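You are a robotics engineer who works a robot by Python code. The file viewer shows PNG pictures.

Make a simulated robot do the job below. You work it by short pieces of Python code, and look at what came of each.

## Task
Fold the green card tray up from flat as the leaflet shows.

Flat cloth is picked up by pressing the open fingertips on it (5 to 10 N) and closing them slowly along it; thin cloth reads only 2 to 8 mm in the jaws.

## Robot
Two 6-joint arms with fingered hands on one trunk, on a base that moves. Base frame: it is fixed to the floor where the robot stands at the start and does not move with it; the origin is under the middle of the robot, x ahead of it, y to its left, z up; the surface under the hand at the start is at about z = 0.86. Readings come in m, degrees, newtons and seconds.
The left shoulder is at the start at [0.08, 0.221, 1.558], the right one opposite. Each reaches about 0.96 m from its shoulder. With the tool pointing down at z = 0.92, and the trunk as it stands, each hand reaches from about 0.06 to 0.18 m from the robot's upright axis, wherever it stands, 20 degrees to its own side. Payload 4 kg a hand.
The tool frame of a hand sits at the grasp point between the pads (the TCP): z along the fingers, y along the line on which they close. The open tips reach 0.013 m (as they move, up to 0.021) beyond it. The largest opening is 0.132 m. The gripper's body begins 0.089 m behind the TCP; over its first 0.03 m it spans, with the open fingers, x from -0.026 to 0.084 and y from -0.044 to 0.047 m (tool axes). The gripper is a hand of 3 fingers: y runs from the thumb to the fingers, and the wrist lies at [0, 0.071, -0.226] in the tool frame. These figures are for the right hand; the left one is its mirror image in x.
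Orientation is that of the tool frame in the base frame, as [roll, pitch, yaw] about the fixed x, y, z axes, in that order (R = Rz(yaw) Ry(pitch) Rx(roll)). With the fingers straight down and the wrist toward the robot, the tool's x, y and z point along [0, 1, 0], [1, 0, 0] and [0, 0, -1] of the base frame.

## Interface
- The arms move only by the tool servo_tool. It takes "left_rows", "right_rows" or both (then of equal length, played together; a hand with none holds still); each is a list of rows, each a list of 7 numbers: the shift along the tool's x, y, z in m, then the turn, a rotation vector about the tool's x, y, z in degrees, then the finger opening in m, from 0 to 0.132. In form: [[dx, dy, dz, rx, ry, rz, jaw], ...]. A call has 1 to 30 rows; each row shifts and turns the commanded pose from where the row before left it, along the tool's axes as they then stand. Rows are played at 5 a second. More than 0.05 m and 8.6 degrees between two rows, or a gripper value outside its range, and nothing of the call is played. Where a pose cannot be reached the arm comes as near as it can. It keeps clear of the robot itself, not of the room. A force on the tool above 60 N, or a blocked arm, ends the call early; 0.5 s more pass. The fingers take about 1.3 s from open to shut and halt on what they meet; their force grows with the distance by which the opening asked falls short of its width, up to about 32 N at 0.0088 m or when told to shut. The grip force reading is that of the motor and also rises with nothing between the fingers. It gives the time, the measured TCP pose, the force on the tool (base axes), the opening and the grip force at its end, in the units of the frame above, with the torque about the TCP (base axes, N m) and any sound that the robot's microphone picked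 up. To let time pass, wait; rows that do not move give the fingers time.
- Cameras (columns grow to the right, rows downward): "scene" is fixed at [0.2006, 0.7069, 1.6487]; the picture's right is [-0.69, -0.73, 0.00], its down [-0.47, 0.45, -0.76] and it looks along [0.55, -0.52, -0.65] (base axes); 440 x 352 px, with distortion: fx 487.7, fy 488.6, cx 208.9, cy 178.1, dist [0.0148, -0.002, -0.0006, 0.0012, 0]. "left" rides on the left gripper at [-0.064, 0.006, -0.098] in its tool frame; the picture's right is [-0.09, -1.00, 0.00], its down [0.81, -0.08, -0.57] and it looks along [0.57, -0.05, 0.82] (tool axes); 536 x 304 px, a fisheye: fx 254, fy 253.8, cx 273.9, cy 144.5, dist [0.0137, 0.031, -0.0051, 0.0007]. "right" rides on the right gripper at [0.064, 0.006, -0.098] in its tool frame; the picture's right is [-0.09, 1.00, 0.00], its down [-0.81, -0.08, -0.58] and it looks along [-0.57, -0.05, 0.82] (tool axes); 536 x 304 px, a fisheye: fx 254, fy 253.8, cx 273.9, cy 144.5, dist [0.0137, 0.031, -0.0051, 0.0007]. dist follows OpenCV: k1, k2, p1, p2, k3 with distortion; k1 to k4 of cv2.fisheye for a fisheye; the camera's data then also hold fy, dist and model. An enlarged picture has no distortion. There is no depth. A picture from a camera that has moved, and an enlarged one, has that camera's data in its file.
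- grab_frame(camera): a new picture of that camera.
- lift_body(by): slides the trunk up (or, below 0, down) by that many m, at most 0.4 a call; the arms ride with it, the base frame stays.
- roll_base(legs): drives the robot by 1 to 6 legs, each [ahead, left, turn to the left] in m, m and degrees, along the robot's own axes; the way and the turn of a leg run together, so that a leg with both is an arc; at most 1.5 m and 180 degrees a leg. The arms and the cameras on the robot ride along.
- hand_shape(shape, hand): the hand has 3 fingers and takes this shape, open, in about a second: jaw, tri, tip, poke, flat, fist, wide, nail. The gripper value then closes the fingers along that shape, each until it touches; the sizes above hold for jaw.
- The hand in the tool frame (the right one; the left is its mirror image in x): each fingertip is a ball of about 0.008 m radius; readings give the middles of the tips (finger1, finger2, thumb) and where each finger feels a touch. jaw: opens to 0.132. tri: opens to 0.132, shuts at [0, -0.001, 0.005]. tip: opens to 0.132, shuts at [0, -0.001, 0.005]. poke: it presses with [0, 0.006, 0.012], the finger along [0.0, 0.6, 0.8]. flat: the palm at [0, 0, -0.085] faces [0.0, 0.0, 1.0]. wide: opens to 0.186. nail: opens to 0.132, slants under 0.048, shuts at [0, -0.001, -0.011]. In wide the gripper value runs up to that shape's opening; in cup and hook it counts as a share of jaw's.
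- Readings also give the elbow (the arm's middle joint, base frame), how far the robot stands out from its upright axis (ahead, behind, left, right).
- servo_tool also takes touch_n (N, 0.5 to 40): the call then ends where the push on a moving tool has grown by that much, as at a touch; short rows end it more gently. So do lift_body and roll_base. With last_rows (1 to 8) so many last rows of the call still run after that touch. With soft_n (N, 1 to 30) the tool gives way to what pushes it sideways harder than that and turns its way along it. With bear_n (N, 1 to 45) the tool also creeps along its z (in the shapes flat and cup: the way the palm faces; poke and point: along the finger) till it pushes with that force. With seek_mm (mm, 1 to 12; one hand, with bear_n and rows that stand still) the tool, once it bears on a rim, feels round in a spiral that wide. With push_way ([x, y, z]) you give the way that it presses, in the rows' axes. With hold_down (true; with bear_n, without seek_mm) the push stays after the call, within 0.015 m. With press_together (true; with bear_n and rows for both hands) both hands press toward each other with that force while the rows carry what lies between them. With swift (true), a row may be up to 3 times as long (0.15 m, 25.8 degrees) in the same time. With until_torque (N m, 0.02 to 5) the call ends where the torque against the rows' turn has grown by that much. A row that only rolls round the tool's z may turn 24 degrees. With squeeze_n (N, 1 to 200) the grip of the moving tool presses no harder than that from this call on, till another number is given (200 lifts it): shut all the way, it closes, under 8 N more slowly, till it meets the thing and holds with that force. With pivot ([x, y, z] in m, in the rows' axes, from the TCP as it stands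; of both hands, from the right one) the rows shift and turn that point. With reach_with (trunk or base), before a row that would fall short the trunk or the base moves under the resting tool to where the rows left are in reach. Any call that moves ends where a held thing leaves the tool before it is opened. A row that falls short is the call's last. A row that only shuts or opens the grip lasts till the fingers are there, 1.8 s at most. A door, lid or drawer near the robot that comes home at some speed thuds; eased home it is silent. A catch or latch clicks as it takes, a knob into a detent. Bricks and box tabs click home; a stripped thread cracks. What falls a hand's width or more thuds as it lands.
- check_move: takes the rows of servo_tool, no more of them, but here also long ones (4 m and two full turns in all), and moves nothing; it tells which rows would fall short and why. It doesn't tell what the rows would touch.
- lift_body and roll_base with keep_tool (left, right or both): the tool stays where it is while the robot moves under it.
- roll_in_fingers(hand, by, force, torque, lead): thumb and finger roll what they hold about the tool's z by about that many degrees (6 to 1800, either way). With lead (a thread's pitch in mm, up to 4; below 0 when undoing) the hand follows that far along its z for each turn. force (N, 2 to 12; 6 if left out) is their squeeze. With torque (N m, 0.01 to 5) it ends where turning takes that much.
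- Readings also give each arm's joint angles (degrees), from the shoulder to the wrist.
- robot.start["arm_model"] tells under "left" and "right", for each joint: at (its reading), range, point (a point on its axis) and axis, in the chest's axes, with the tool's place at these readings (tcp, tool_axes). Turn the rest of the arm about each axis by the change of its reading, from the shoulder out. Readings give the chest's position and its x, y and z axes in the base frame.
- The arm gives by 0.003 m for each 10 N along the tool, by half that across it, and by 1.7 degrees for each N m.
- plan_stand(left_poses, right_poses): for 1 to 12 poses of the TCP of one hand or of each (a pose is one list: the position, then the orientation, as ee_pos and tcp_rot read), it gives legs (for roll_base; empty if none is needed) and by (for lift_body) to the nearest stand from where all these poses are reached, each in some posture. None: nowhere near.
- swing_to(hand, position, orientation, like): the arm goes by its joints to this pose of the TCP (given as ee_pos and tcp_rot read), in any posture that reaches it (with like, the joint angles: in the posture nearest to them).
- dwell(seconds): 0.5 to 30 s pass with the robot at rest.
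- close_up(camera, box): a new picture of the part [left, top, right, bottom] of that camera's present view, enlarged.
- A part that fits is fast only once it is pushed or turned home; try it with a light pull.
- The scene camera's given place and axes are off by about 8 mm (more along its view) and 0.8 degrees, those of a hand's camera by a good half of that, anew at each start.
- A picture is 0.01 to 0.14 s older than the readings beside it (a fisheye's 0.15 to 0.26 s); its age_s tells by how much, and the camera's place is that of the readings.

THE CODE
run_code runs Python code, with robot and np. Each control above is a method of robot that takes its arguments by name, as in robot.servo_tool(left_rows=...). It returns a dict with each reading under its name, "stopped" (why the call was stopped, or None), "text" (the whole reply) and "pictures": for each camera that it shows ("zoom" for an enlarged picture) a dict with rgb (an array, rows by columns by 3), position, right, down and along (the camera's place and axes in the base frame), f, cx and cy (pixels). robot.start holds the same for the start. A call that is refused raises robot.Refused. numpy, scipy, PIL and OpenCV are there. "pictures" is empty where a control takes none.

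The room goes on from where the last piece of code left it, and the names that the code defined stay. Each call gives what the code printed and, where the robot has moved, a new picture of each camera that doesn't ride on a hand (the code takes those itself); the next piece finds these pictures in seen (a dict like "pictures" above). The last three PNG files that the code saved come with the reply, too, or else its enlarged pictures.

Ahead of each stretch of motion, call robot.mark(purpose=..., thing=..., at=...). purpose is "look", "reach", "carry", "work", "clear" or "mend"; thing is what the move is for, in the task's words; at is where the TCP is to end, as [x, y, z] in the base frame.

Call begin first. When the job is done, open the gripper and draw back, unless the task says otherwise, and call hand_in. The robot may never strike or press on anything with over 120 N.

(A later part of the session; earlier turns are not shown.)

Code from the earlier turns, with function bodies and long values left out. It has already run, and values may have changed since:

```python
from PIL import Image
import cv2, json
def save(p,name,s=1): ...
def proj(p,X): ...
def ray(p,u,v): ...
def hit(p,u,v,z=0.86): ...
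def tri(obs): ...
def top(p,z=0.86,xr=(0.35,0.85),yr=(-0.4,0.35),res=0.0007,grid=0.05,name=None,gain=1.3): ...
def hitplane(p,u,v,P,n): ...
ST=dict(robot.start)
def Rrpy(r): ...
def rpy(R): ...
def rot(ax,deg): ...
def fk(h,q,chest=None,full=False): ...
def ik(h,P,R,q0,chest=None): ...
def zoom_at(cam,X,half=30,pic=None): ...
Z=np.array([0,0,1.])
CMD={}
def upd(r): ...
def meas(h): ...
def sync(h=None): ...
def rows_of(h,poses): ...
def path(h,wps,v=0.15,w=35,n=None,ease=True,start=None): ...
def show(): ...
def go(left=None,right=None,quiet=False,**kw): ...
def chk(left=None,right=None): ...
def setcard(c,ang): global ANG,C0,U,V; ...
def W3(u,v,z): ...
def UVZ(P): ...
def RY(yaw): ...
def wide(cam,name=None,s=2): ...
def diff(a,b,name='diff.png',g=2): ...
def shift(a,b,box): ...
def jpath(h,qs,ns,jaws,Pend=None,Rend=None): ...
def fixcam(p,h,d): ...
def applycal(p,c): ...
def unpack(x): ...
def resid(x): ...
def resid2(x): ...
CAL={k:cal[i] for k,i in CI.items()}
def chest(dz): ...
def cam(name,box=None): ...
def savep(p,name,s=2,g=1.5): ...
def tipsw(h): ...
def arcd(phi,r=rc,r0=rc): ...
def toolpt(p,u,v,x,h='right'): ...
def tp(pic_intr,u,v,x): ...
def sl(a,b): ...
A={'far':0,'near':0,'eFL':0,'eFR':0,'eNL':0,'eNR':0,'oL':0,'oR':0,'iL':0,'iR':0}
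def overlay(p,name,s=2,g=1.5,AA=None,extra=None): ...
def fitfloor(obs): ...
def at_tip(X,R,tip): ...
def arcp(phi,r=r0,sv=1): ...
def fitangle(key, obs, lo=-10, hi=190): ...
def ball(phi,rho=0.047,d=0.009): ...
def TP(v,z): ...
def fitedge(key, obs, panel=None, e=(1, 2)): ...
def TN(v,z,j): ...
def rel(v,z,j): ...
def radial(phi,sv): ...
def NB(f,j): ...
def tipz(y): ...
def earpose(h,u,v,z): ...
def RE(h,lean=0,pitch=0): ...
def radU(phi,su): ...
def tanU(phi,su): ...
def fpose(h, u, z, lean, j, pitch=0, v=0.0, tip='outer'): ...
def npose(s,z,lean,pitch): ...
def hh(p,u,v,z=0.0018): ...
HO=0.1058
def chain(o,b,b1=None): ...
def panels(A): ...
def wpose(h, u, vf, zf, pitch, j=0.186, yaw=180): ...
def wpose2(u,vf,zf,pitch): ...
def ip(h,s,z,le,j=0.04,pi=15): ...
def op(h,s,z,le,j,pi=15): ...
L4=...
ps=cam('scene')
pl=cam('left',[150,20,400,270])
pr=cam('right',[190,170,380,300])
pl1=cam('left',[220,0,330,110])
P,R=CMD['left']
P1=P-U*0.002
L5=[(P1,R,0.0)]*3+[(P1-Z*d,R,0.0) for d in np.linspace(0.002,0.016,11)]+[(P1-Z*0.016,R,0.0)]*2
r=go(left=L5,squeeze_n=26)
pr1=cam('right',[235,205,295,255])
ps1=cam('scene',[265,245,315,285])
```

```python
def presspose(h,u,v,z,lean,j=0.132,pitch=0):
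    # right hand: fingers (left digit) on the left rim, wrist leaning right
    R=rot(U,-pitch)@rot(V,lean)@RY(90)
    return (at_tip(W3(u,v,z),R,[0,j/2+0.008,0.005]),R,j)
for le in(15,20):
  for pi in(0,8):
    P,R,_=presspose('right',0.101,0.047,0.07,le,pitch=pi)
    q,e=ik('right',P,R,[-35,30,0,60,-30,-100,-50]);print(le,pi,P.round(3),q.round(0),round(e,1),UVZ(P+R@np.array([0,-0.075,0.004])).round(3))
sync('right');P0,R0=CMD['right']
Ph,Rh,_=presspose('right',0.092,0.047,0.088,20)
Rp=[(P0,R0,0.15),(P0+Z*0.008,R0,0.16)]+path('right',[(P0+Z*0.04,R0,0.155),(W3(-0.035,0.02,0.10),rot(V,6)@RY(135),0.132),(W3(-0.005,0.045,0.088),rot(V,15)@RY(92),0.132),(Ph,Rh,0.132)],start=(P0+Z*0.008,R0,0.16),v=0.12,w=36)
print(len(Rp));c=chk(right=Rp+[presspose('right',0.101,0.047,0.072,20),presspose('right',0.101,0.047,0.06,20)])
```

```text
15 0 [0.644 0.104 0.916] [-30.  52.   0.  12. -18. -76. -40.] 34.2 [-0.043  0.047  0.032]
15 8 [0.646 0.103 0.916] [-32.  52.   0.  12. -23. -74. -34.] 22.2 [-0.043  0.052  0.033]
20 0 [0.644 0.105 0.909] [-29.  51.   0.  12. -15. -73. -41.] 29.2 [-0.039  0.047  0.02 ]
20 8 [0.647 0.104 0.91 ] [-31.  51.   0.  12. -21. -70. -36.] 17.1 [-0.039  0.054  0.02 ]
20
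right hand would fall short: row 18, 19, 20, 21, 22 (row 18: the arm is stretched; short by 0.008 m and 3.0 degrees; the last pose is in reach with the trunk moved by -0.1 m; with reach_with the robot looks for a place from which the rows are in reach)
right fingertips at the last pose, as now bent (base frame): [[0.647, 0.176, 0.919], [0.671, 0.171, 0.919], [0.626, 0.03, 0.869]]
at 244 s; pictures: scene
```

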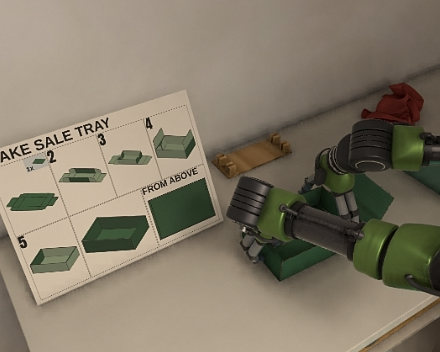

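```python
for dz in(-0.04,-0.06,-0.08):
  for le,pi in((20,0),(20,5),(21,8)):
    P,R,_=presspose('right',0.101,0.047,0.062,le,pitch=pi)
    q,e=ik('right',P,R,[-35,30,0,60,-30,-100,-50],chest(dz))
    P2,R2,_=presspose('right',0.06,0.04,0.095,12,pitch=pi)
    q2,e2=ik('right',P2,R2,[-35,30,0,60,-30,-100,-50],chest(dz))
    print(dz,le,pi,q.round(0),round(e,1),q2[[3,5]].round(0))
  q,e=ik('left',*meas('left'),ST['left_joint angles'],chest(dz));print(' L',q.round(0))
  for nm,(s,z,le) in dict(a=(0.10,0.11,20),b=(0.095,0.07,22),c=(0.0,0.095,20),d=(-0.044,0.055,15),e=(-0.012,0.022,0)).items():
    P,R,_=fpose('right',HO+s,z,le,0.04,15,tip='inner');q,e=ik('right',P,R,[-35,30,0,60,-30,-100,-50],chest(dz));print('   ',nm,q[[3,5]].round(0),round(e,1),end='')
  print()
```

```text
-0.04 20 0 [-29.  54.   0.  12. -15. -77. -42.] 17.1 [ 27. -97.]
-0.04 20 5 [-30.  54.   0.  12. -18. -76. -39.] 9.1 [ 38. -99.]
-0.04 21 8 [-31.  53.   0.  12. -20. -74. -38.] 3.5 [ 43. -99.]
 L [  6.  20.   0.  65.  43. -88.  62.]
    a [ 101. -101.] 0.0    b [ 95. -93.] 0.0    c [  89. -101.] 0.0    d [ 74. -99.] 0.0    e [  61. -104.] 0.0
-0.06 20 0 [-29.  56.   0.  12. -15. -80. -43.] 10.2 [  36. -102.]
-0.06 20 5 [-30.  55.   0.  12. -18. -78. -40.] 2.0 [  44. -103.]
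-0.06 21 8 [-31.  48.   0.  26. -19. -83. -41.] 0.0 [  48. -103.]
 L [  6.  20.   0.  69.  43. -91.  65.]
    a [ 104. -103.] 0.0    b [ 98. -96.] 0.0    c [  92. -104.] 0.0    d [  77. -102.] 0.0    e [  65. -107.] 0.0
-0.08 20 0 [-29.  57.   0.  12. -15. -83. -44.] 3.7 [  42. -106.]
-0.08 20 5 [-30.  49.   0.  28. -18. -88. -43.] 0.0 [  49. -106.]
-0.08 21 8 [-31.  45.   0.  35. -19. -89. -43.] 0.0 [  52. -106.]
 L [  6.  19.   0.  73.  43. -93.  67.]
    a [ 106. -106.] 0.0    b [101. -99.] 0.0    c [  94. -107.] 0.0    d [  80. -105.] 0.0    e [  69. -109.] 0.0
at 244 s; pictures: none, as the robot has not moved
```

```python
P,R=CMD['left']
robot.mark(purpose="reach",thing="top of the left inner wall",at=presspose('right',0.101,0.047,0.072,21,pitch=10)[0].tolist())
go(left=[(P+Z*0.004,R,0.0),(P+Z*0.0075,R,0.0)],quiet=True)
r=robot.lift_body(by=-0.07,keep_tool='both');upd(r);show()
sync('right');P0,R0=CMD['right']
Ph,Rh,_=presspose('right',0.094,0.047,0.085,21,pitch=10)
Rp=[(P0,R0,0.15),(P0+Z*0.008,R0,0.16)]+path('right',[(P0+Z*0.04,R0,0.155),(W3(-0.035,0.02,0.10),rot(U,-5)@rot(V,6)@RY(135),0.132),(W3(-0.003,0.043,0.086),rot(U,-10)@rot(V,15)@RY(93),0.132),(Ph,Rh,0.132)],start=(P0+Z*0.008,R0,0.16),v=0.12,w=36)
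print(len(Rp));c=chk(right=Rp+[presspose('right',0.101,0.047,0.072,21,pitch=10),presspose('right',0.101,0.047,0.06,21,pitch=10)])
```

```text
left [0.6155 0.1905 0.883 ] [-179.7   15.2  166.6] F [-0.9, -0.5, 9.9] M [0.04, 0.03, 0.02] w 0.0102 g 26.1 q [6.2, 18.3, 0.0, 73.6, 42.7, -93.0, 66.7] err [ 0.7 -0.7  4. ]
right [0.5797 0.0333 0.908 ] [-1.799e+02  1.000e-01 -1.032e+02] F [-1.0, -0.6, 4.5] M [0.05, 0.06, -0.01] w 0.1358 g 8.2 q [-32.1, 19.7, 0.0, 77.1, -29.3, -68.9, -130.8] err [0.2 0.1 0. ]
t 246.9 stopped None {'left_touch': [[-0.0122, 0.0028, 0.0036], [0.0114, 0.0032, 0.0027], [0.0003, -0.0034, 0.0011]], 'right_touch': [[0.0114, 0.068, -0.0099], [-0.011, 0.068, -0.0097], [-0.0007, -0.0682, -0.01]]} chest [0.0025, -0.001, 1.4716]
19
every row is in reach
right fingertips at the last pose, as now bent (base frame): [[0.647, 0.177, 0.917], [0.67, 0.172, 0.921], [0.635, 0.03, 0.867]]
at 247 s; pictures: scene
```

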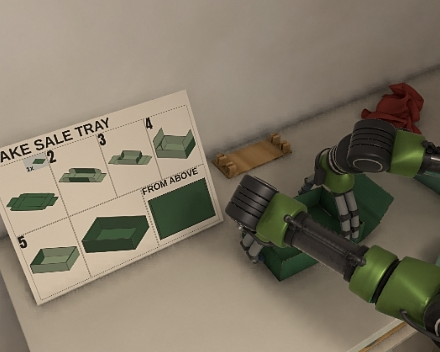

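```python
Ph,Rh,_=presspose('right',0.097,0.044,0.083,19.5,pitch=10)
Rp=[(P0,R0,0.15),(P0+Z*0.008,R0,0.16)]+path('right',[(P0+Z*0.04,R0,0.155),(W3(-0.035,0.02,0.10),rot(U,-5)@rot(V,6)@RY(135),0.132),(W3(-0.003,0.04,0.088),rot(U,-10)@rot(V,14)@RY(93),0.132),(Ph,Rh,0.132)],start=(P0+Z*0.008,R0,0.16),v=0.12,w=36)
c=chk(right=Rp)
if 'every row' in c['text']:
    go(right=Rp);print(tipsw('right'),tipsw('left'))
    ps=cam('scene');pl=cam('left');pr=cam('right')
    A.update(iL=180,rL=63)
    overlay(ps,'a.png',s=2);overlay(pl,'b.png',s=2,g=2.0);overlay(pr,'c.png',s=2,g=2.0)
```

```text
every row is in reach
right fingertips at the last pose, as now bent (base frame): [[0.644, 0.174, 0.94], [0.667, 0.169, 0.944], [0.63, 0.026, 0.893]]
left [0.6157 0.1907 0.8828] [-179.6   15.2  166.6] F [0.0, -0.5, 11.7] M [0.02, 0.01, 0.02] w 0.0103 g 26.3 q [6.2, 18.2, 0.0, 73.7, 42.8, -93.0, 66.7] err [ 0.9 -0.5  3.8]
right [0.6417 0.0983 0.9193] [161.   10.1 167.1] F [-0.4, 0.4, -0.6] M [0.01, -0.01, -0.02] w 0.1323 g 0.0 q [-31.8, 40.3, 0.0, 46.6, -21.7, -94.9, -43.8] err [-2.1 -2.6 -4. ]
t 252.7 stopped None {'left_touch': [[-0.0123, 0.0026, 0.0037], [0.0121, 0.0029, 0.0028], [0.0001, -0.0027, 0.0006]], "right joints allow a turn about the tool's z of": [230.0, -120.0]} chest [0.0036, 0.0013, 1.4721]
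[array([0.0947, 0.0301, 0.0771]), array([0.0938, 0.0547, 0.08  ]), array([-0.0477,  0.0522,  0.0315])] [array([0.1148, 0.0116, 0.0234]), array([ 0.1144, -0.0107,  0.0166]), array([0.0968, 0.0001, 0.0222])]
at 253 s; pictures: scene, a.png, b.png, c.png
```

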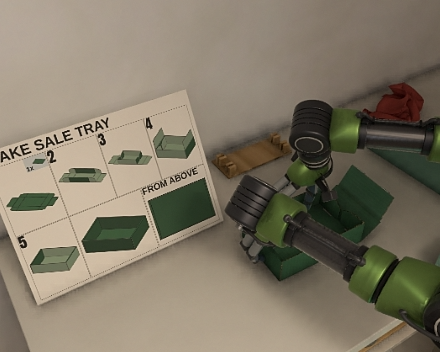

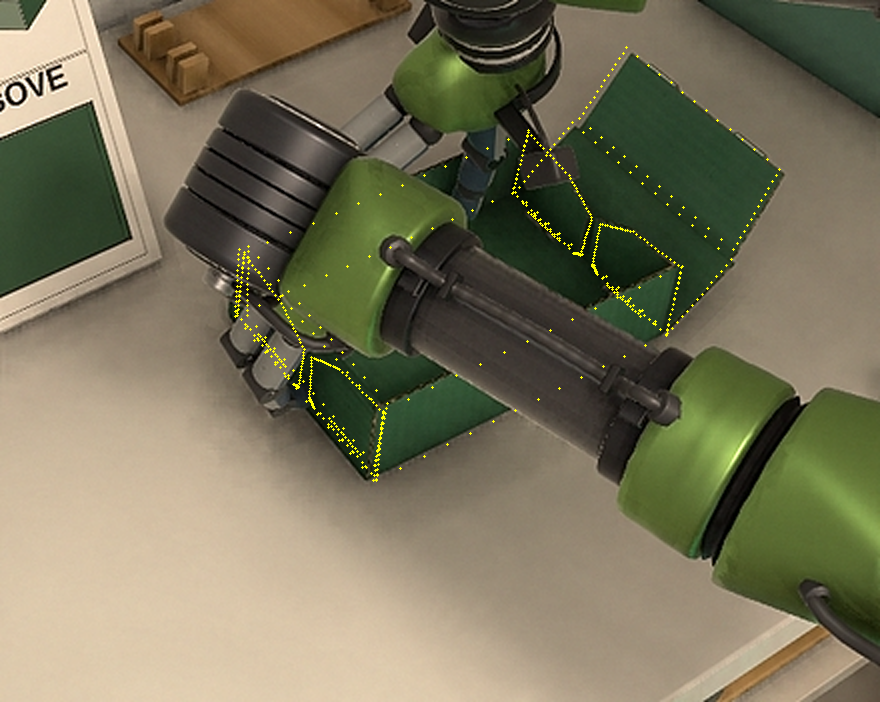

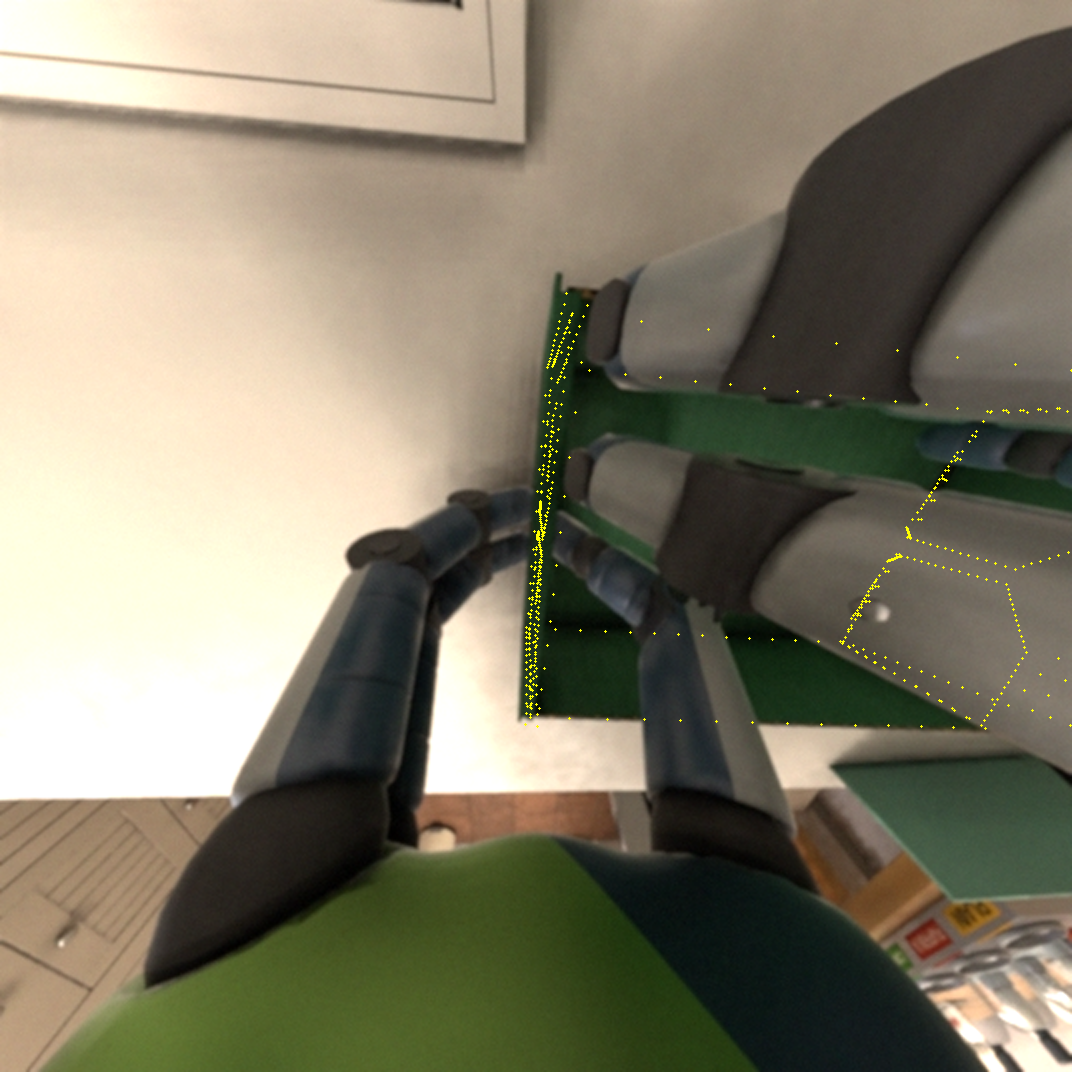

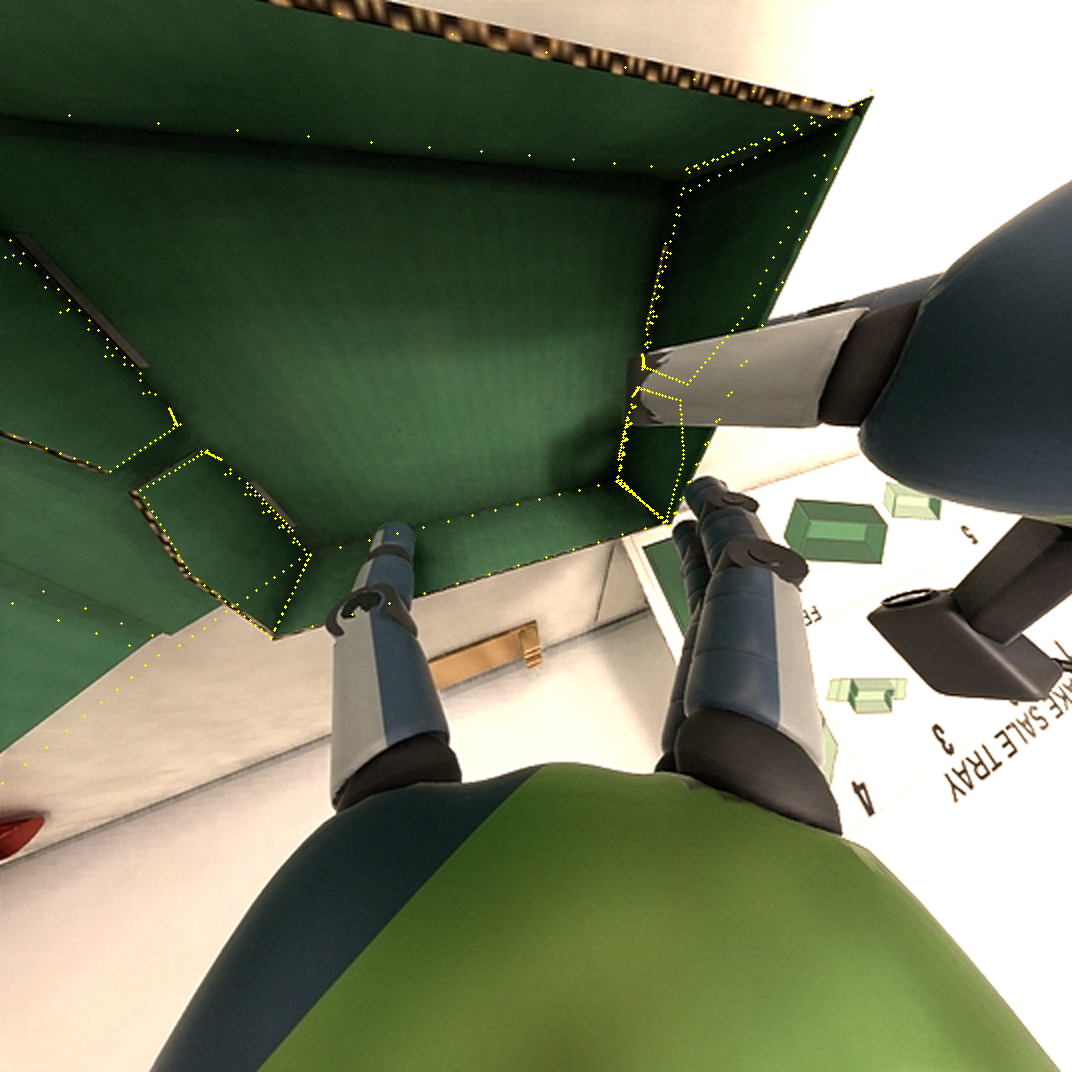

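```python
pz=cam('left',[225,40,385,200]);im=overlay(pz,None,s=2,g=2.2)
P,R=meas('right')
for t in ST['right_fingertips'][:2]:
    X=P+R@np.array(t);c0=(proj(pz,X)[0]+.5)*2-.5;rr=0.008/np.linalg.norm(X-pz['position'])*pz['f']*2
    cv2.circle(im,(int(c0[0]),int(c0[1])),int(rr),(255,0,0),1)
Image.fromarray(im).save('a.png');print(UVZ(pz['position']))
```

```text
[0.11194148 0.03834653 0.12735476]
at 253 s; pictures: a.png
```

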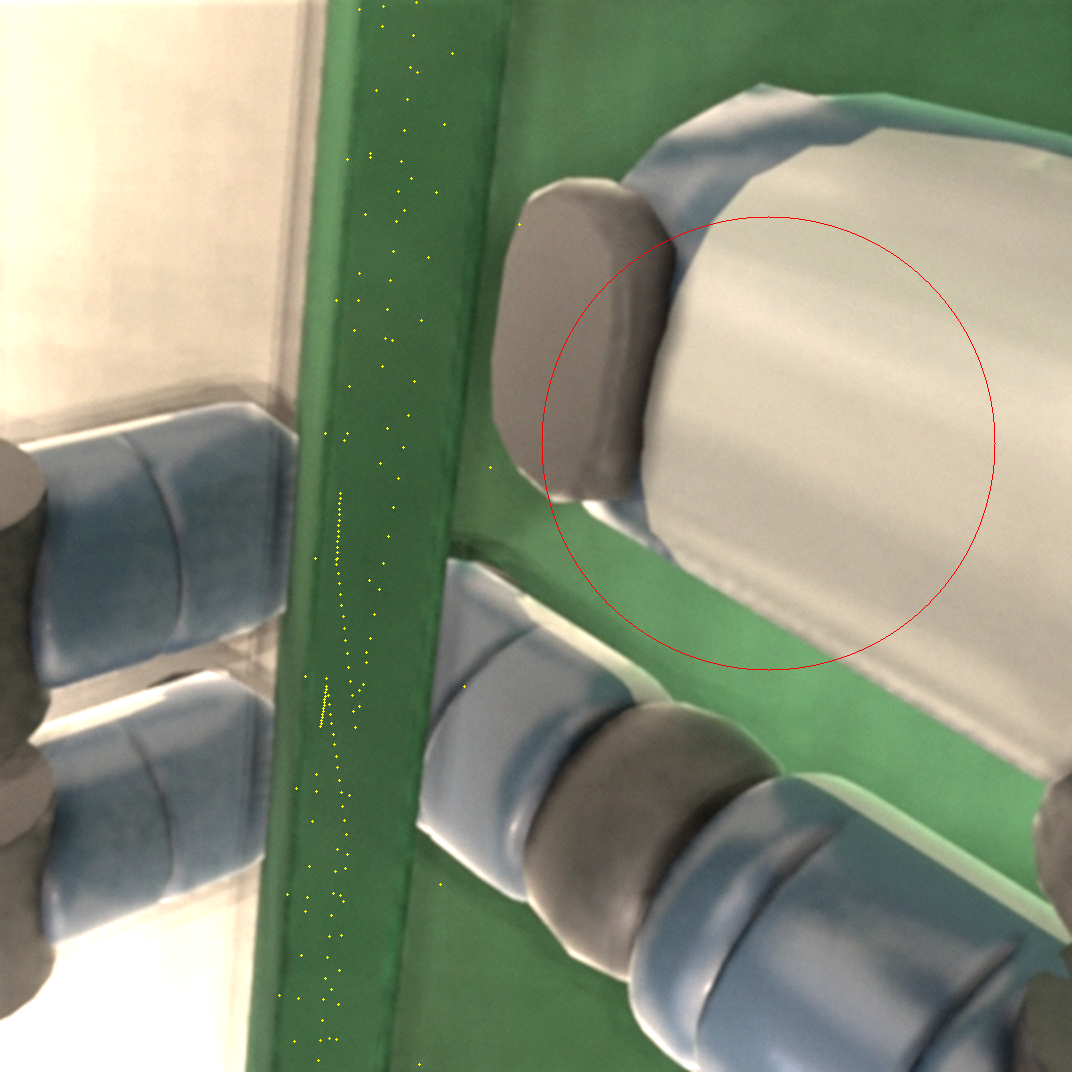

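```python
ri=hh(pz,472,350,0.063);ro=hh(pz,303,350,0.0595);rb=hh(pz,775,325,0.0771);print(ri,ro,rb)
sync('right');P,R=CMD['right']
du=(ri[0]+0.0008)-rb[0];print(du)
Pa=P+U*du-Z*0.003
PL,RL=CMD['left']
go(left=[(PL,RL,0.0)]*3,right=[(P+U*du*0.5,R,0.132),(P+U*du-Z*0.001,R,0.132),(Pa,R,0.132)],squeeze_n=7,quiet=True)
robot.mark(purpose="work",thing="top of the left inner wall (press the tabs home)",at=(Pa-Z*0.008).tolist())
r=go(right=[(Pa,R,0.132)]*8,bear_n=20,push_way=(R.T@-Z).tolist())
print([l for l in r['text'].split('\n') if 'sound' in l or 'click' in l or 'hear' in l])
print(tipsw('right'),tipsw('left'))
pz=cam('left',[225,40,385,200]);savep(pz,'a.png',s=2,g=2.2)
pr1=cam('right',[290,10,400,130]);savep(pr1,'b.png',s=2,g=2.0)
ps1=cam('scene',[265,245,315,285]);savep(ps1,'c.png',s=2,g=2.5)
```

```text
[0.103  0.0307 0.063 ] [0.1099 0.0298 0.0595] [0.0952 0.0339 0.0771]
0.008599999999999983
left [0.6159 0.1909 0.8792] [-179.7   15.1  166.6] F [1.7, 0.9, 2.4] M [0.04, -0.03, 0.01] w 0.0083 g 6.7 q [6.2, 18.4, 0.0, 72.7, 42.7, -92.5, 66.2] err [ 1.1 -0.3  0.2]
right [0.6461 0.1074 0.9017] [159.5  10.1 166.9] F [-3.9, -4.5, 18.8] M [0.63, -0.11, 0.19] w 0.134 g 7.1 q [-31.9, 42.7, 0.0, 38.8, -20.6, -88.9, -41.5] err [0. 0. 0.]
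t 256.7 stopped None {'left_mean force': [1.4, 0.35, 3.35], 'left_touch': [[-0.0119, 0.0036, 0.004], [0.0118, 0.0039, 0.004], [-0.0002, -0.0031, 0.0039]], 'right_mean force': [-1.93, -2.66, 11.28], 'right_touch': [[0.0119, 0.078, 0.0074], [-0.0107, 0.0737, 0.0099], [0.0046, -0.0829, 0.0097]], "right joints allow a turn about the tool's z of": [20.0, -120.0]} chest [0.0019, -0.0002, 1.4721]
[]
[array([0.1085, 0.0318, 0.0658]), array([0.1048, 0.0559, 0.0667]), array([-0.0351,  0.0534,  0.0129])] [array([0.1163, 0.0123, 0.0184]), array([ 0.1172, -0.0115,  0.0122]), array([0.0971, 0.0006, 0.0163])]
at 257 s; pictures: scene, a.png, b.png, c.png
```

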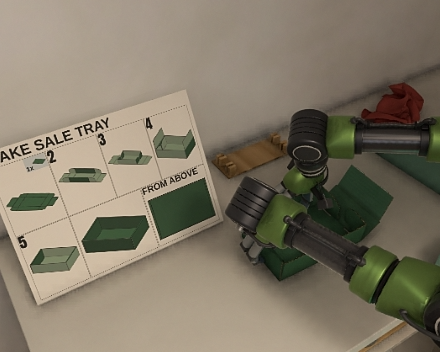

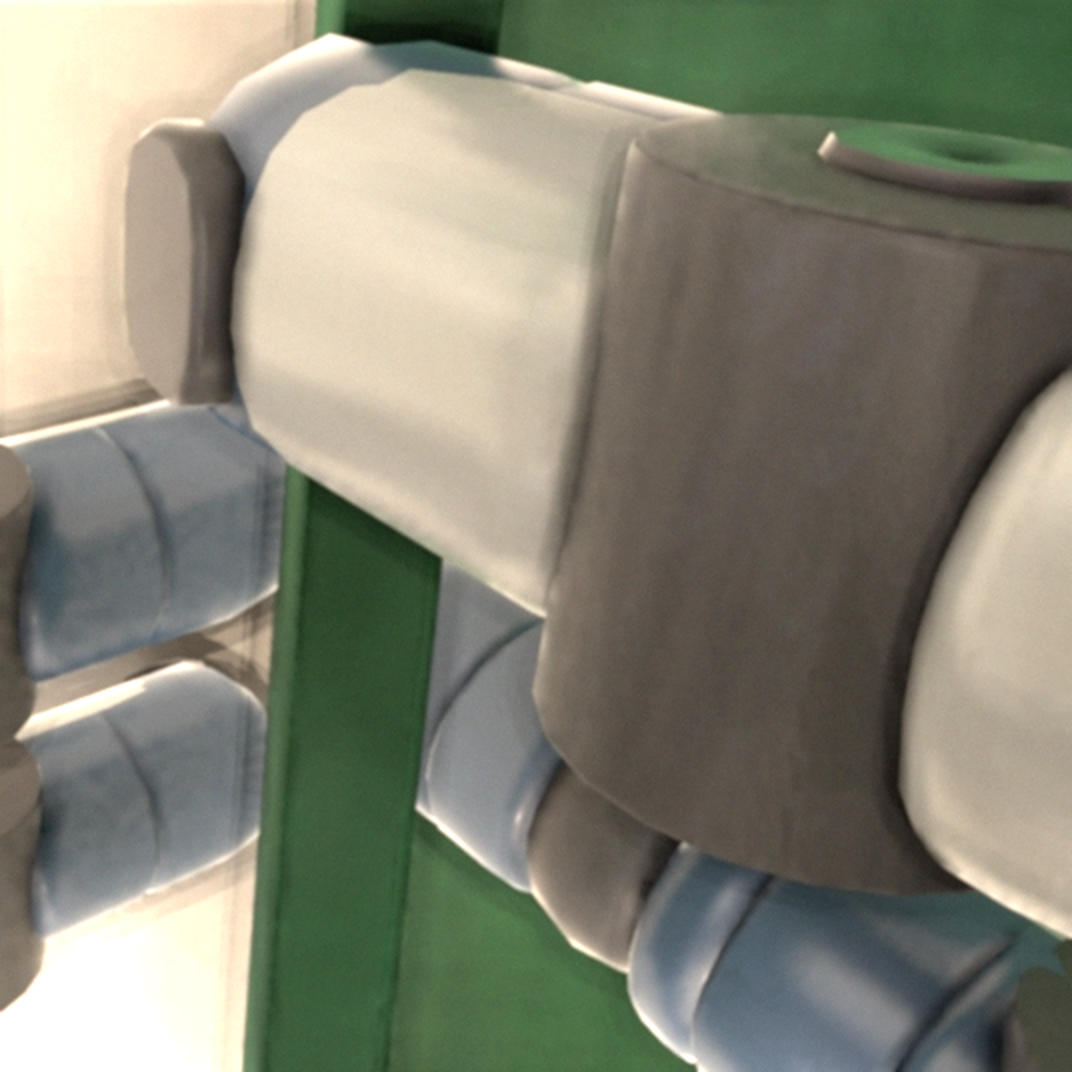

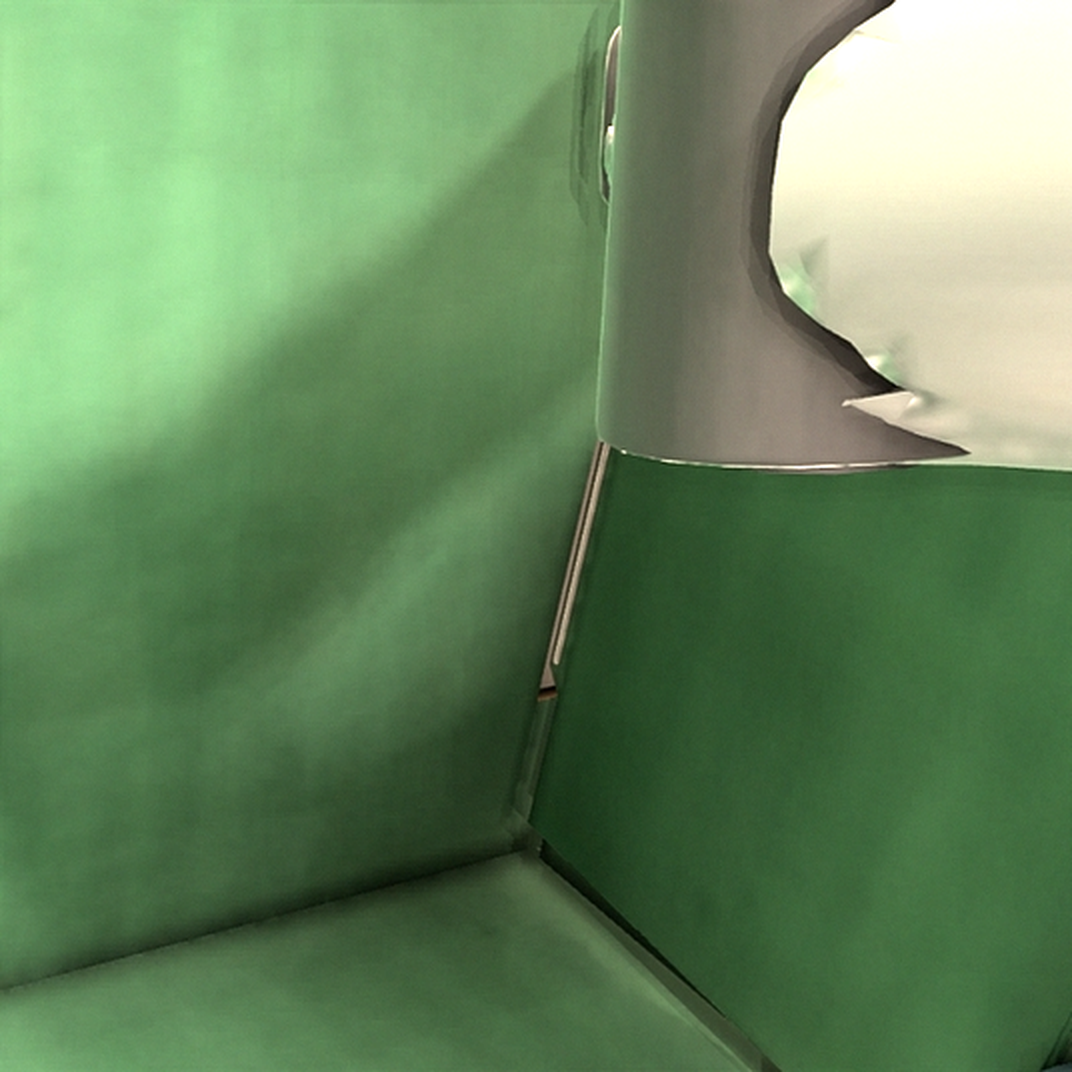

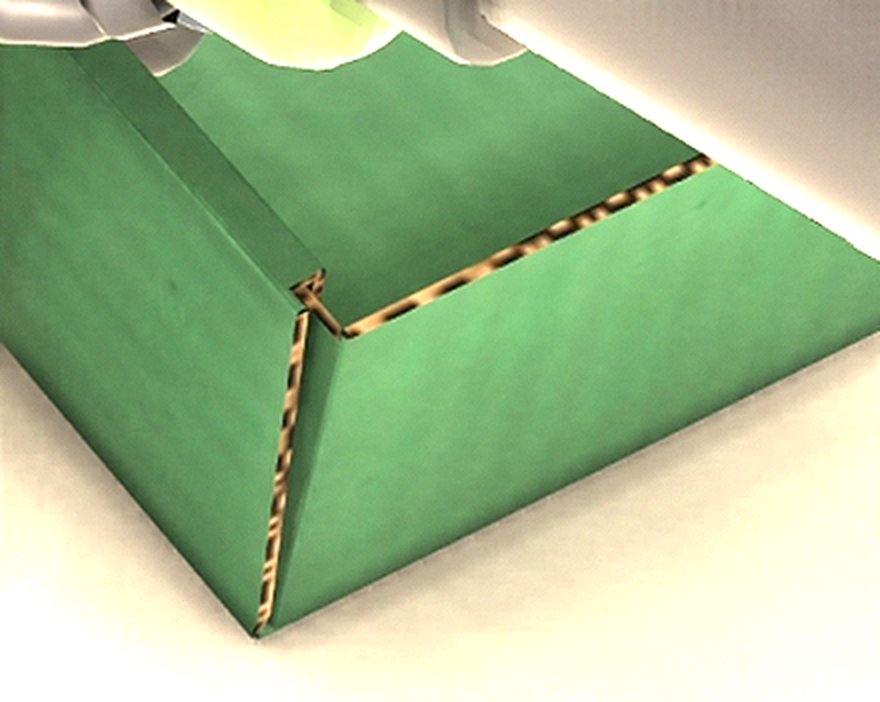

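```python
P,R=CMD['right'];tp=np.array(ST['right_fingertips'][0]);X=P+R@tp
rows=[]
for a in(1.5,3,4,4,4,4,4,4,4):
    Rr=rot(V,-a)@R;rows.append((at_tip(X-U*0.002*a/4,Rr,tp),Rr,0.132))
c=chk(right=rows)
if 'every row' in c['text']:
    r=go(right=rows,bear_n=30,push_way=(R.T@-Z).tolist())
    print([l for l in r['text'].split('\n') if 'sound' in l or 'click' in l or 'hear' in l])
    print(tipsw('right'),tipsw('left'))
    pr=cam('right');overlay(pr,'a.png',s=2,g=2.0)
    pr1=cam('right',[290,10,400,130]);savep(pr1,'b.png',s=2,g=2.0)
    ps1=cam('scene',[265,245,315,285]);savep(ps1,'c.png',s=2,g=2.5)
```

```text
every row is in reach
right fingertips at the last pose, as now bent (base frame): [[0.645, 0.183, 0.914], [0.667, 0.173, 0.915], [0.632, 0.036, 0.874]]
left [0.6158 0.1913 0.8788] [-179.5   15.   166.7] F [0.7, -1.0, 2.8] M [0.01, 0.01, 0.04] w 0.0083 g 6.5 q [6.1, 18.5, 0.0, 72.6, 42.7, -92.6, 66.4] err [ 1.   0.1 -0.2]
right [0.6484 0.1098 0.8949] [164.6  10.4 167.7] F [2.7, 10.0, 26.5] M [-0.31, 0.09, 0.01] w 0.1356 g 6.7 q [-33.3, 51.9, 0.0, 20.1, -24.3, -84.0, -36.9] err [0. 0. 0.]
t 259.2 stopped None {'left_mean force': [1.36, -1.38, 2.81], 'left_touch': [[-0.0115, 0.0028, 0.0037], [0.011, 0.0036, 0.0038], [0.0001, -0.004, 0.0032]], 'right_mean force': [2.36, 7.18, 24.77], 'right_touch': [[0.0121, 0.0771, -0.0063], [-0.0114, 0.0747, -0.0024], [0.0054, -0.0781, 0.012]], "right joints allow a turn about the tool's z of": [0.0, -120.0]} chest [0.0003, 0.0034, 1.4731]
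[]
[array([0.1164, 0.0335, 0.0546]), array([0.1141, 0.0569, 0.0564]), array([-0.0303,  0.0548,  0.0118])] [array([0.1156, 0.0115, 0.0184]), array([ 0.117 , -0.011 ,  0.0112]), array([0.0956, 0.0006, 0.0161])]
at 259 s; pictures: scene, a.png, b.png, c.png
```

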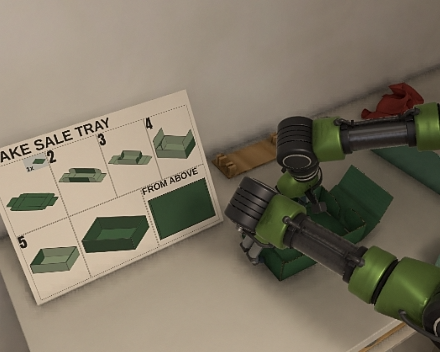

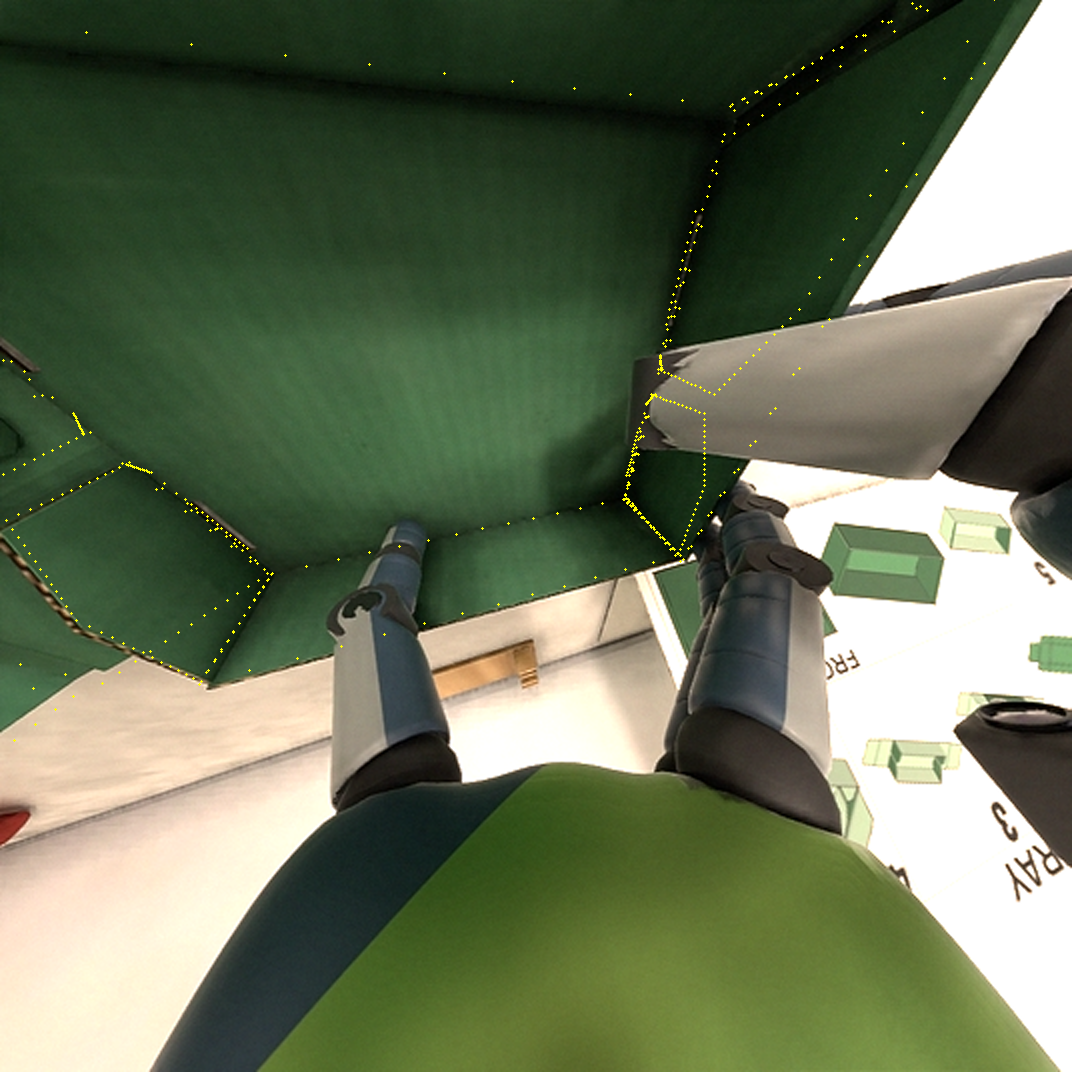

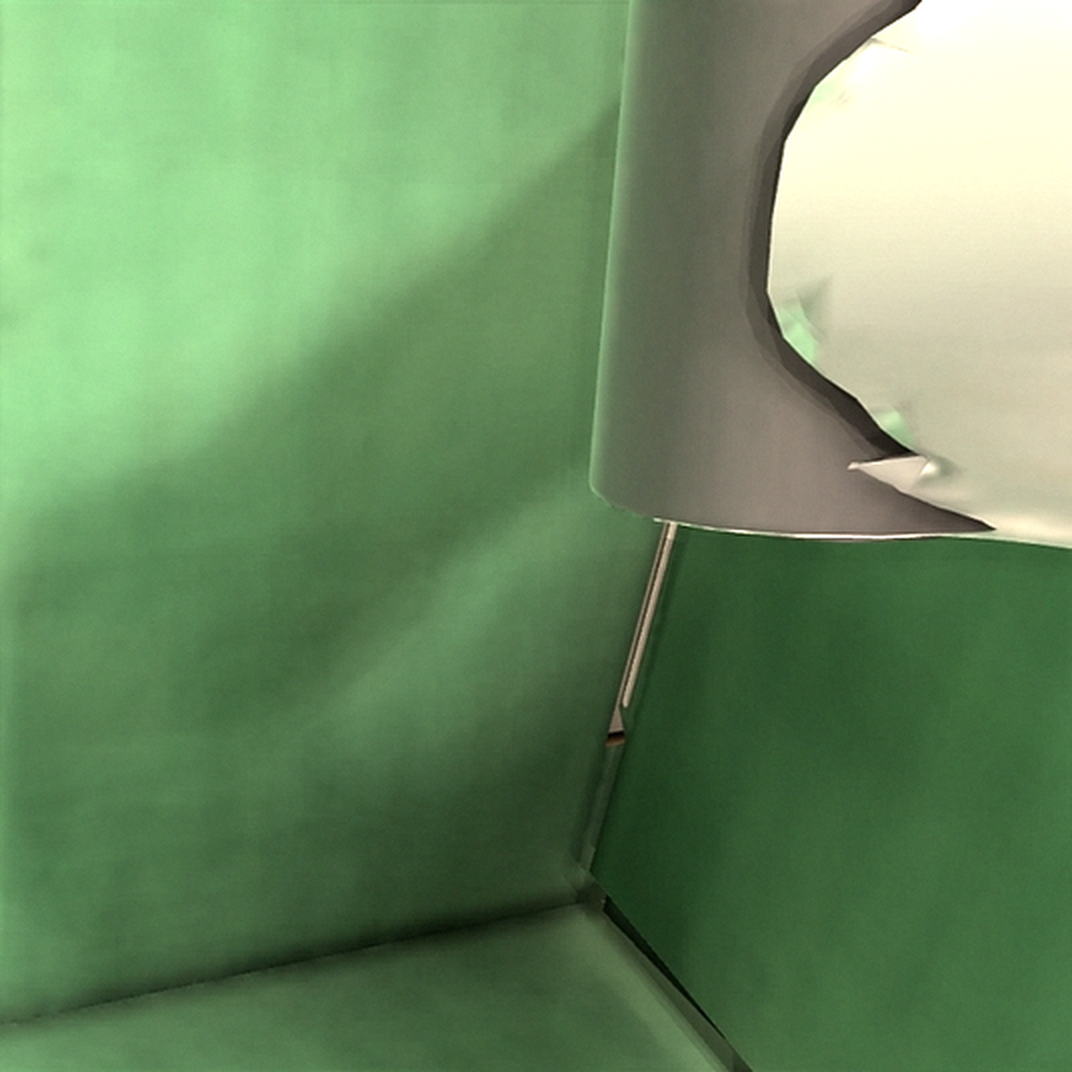

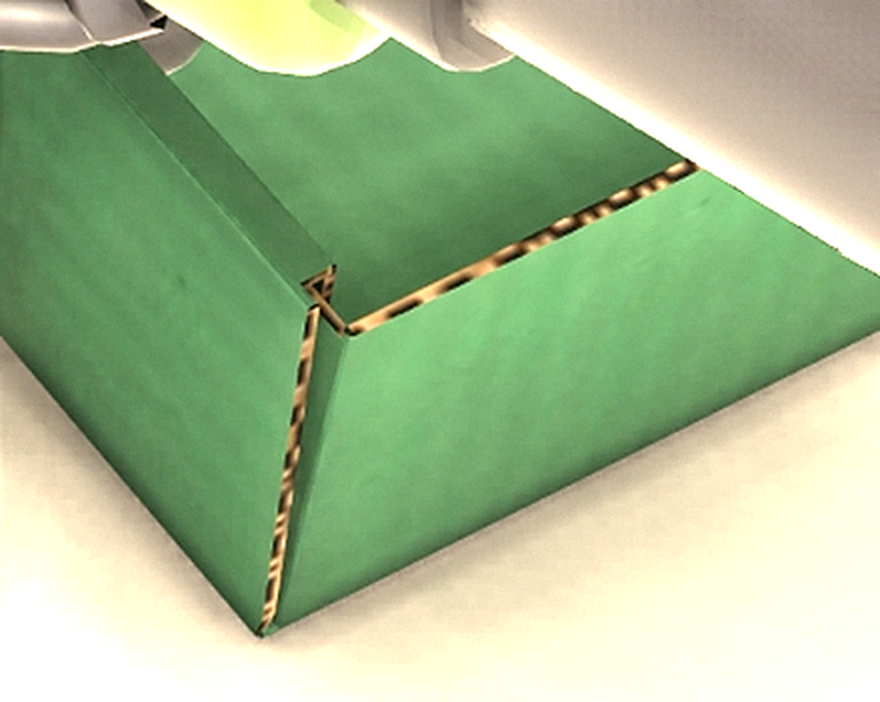

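```python
LOG=[]
_go0=go
def go(*a,**k):
    r=_go0(*a,**k);LOG.append(r['text'])
    ex=[l for l in r['text'].split('\n') if any(w in l.lower() for w in('sound','click','hear','micro'))]
    if ex: print('SOUND',ex)
    return r
X=W3(0.1016,0.048,0.002)
pf=robot.grab_frame(camera='right')['pictures']['right'];uv=proj(applycal(pf,CAL['right']),X)[0];print(uv)
pr2=cam('right',[int(uv[0])-20,int(uv[1])-20,int(uv[0])+20,int(uv[1])+20]);savep(pr2,'a.png',s=2,g=1.6)
X=W3(0.1016,-0.05,0.002);uv=proj(applycal(pf,CAL['right']),X)[0];print(uv)
print(UVZ(pr2['position']))
ps2=cam('scene',[272,250,296,269]);savep(ps2,'b.png',s=2,g=2.2)
```

```text
[361.50126427  82.44272666]
[385.72309264 -82.08224092]
[ 0.01090657 -0.03447737  0.11858129]
at 259 s; pictures: a.png, b.png
```

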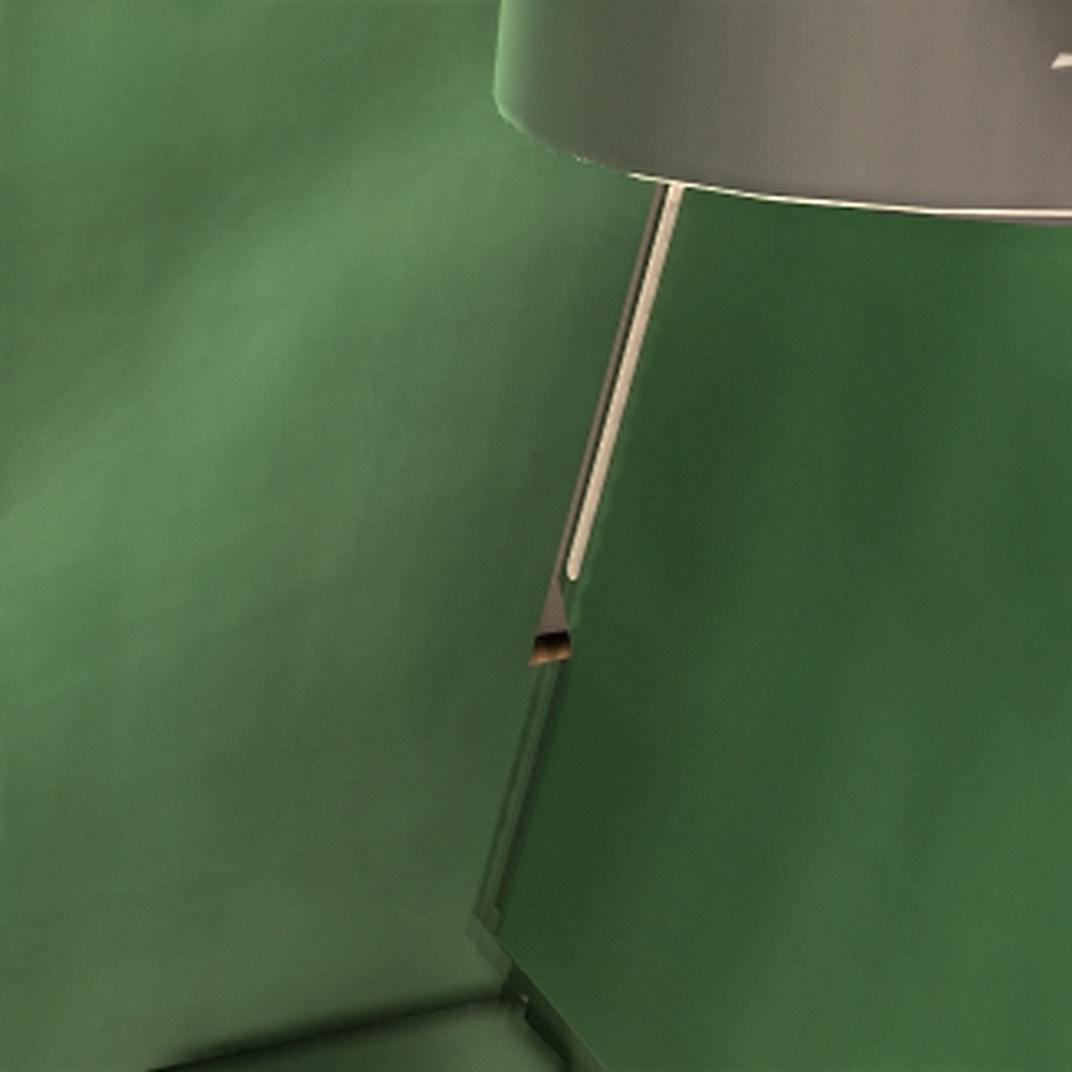

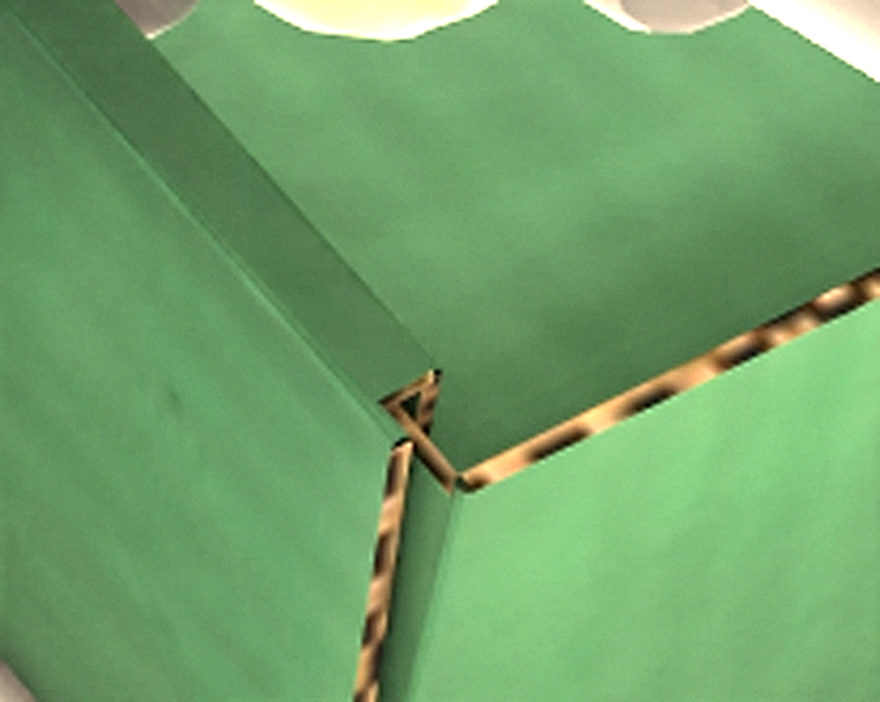

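```python
e0=hh(pr2,528,664);e1=hh(pr2,656,183);print('slot near edge',e0,e1)
def onu(p,u,v,uu):
    return UVZ(hitplane(p,(u+.5)/2-.5,(v+.5)/2-.5,W3(uu,0,0),U)).round(4)
for du in(0.001,0.0015,0.002,0.0025):
    uu=e0[0]+du;print(du,'bottom edge',onu(pr2,570,660,uu),'tab tip',onu(pr2,561,575,uu),'capsule',onu(pr2,574,572,uu),'corner',onu(pr2,499,938,uu))
print('slot end',hh(pr2,570,657),hh(pr2,537,634,0.0))
```

```text
slot near edge [0.1031 0.0531 0.0018] [0.1031 0.0331 0.0018]
0.001 bottom edge [0.1041 0.0524 0.0029] tab tip [0.1041 0.0497 0.0011] capsule [0.1041 0.0492 0.0018] corner [0.1041 0.0655 0.0033]
0.0015 bottom edge [0.1046 0.0529 0.0023] tab tip [0.1046 0.0502 0.0004] capsule [0.1046 0.0496 0.0011] corner [0.1046 0.066  0.0026]
0.002 bottom edge [0.1051 0.0534 0.0017] tab tip [ 0.1051  0.0506 -0.0002] capsule [0.1051 0.0501 0.0005] corner [0.1051 0.0666 0.002 ]
0.0025 bottom edge [0.1056 0.0538 0.0011] tab tip [ 0.1056  0.0511 -0.0008] capsule [ 1.056e-01  5.050e-02 -1.000e-04] corner [0.1056 0.0671 0.0014]
slot end [0.105  0.0531 0.0018] [0.1045 0.053  0.    ]
at 259 s; pictures: none, as the robot has not moved
```

```python
sync('right');P0,R0=CMD['right']
Pw=W3(-0.058,0,0.075)
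R1=[(P0+Z*0.008+U*0.001,R0,0.136),(P0+Z*0.018+U*0.001,R0,0.138),(P0+Z*0.028-U*0.004,R0,0.138)]
Rp=R1+path('right',[(P0+Z*0.042-U*0.03,R0,0.138),(W3(-0.04,0.02,0.105),rot(U,-5)@rot(V,6)@RY(135),0.15),(Pw+Z*0.012,RY(180),0.172)],start=R1[-1],v=0.12,w=36)
c=chk(right=Rp);print(len(Rp))
if 'every row' in c['text']:
    robot.mark(purpose="mend",thing="long walls of the green card tray",at=W3(-0.058,0,0.047).tolist())
    go(right=Rp);sync('right');print(tipsw('right'))
    pr=cam('right');overlay(pr,'a.png',s=2,g=2.0)
    pr1=cam('right',[235,185,345,265]);savep(pr1,'b.png',s=2,g=2.0)
    ps2=cam('scene',[272,250,296,269]);savep(ps2,'c.png',s=2,g=2.2)
```

```text
every row is in reach
right fingertips at the last pose, as now bent (base frame): [[0.489, 0.031, 0.934], [0.497, 0.054, 0.932], [0.64, 0.008, 0.927]]
19
left [0.6157 0.1899 0.8772] [-179.6   14.9  166.5] F [0.3, -0.4, 2.7] M [0.01, -0.02, -0.04] w 0.0081 g 7.3 q [6.1, 18.3, 0.0, 72.9, 42.7, -92.7, 66.4] err [ 0.9 -1.3 -1.8]
right [0.5718 0.0237 0.9344] [ 179.4   -0.2 -103.3] F [-0.6, -0.3, 0.6] M [-0.03, 0.02, 0.01] w 0.1742 g 0.0 q [-31.5, 18.4, 0.0, 83.5, -28.0, -73.7, -134.0] err [ -6.8  -6.6 -12.6]
t 263.4 stopped None {'left_touch': [[-0.0102, 0.0036, 0.0037], [0.0118, 0.0033, 0.0036], [-0.0003, -0.0027, 0.0028]], "right joints allow a turn about the tool's z of": [80.0, -30.0]} chest [0.0027, 0.0005, 1.4703]
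[array([-0.0778, -0.0992,  0.0838]), array([-0.0538, -0.0991,  0.0833]), array([-0.0669,  0.0894,  0.0823])]
at 263 s; pictures: scene, a.png, b.png, c.png
```

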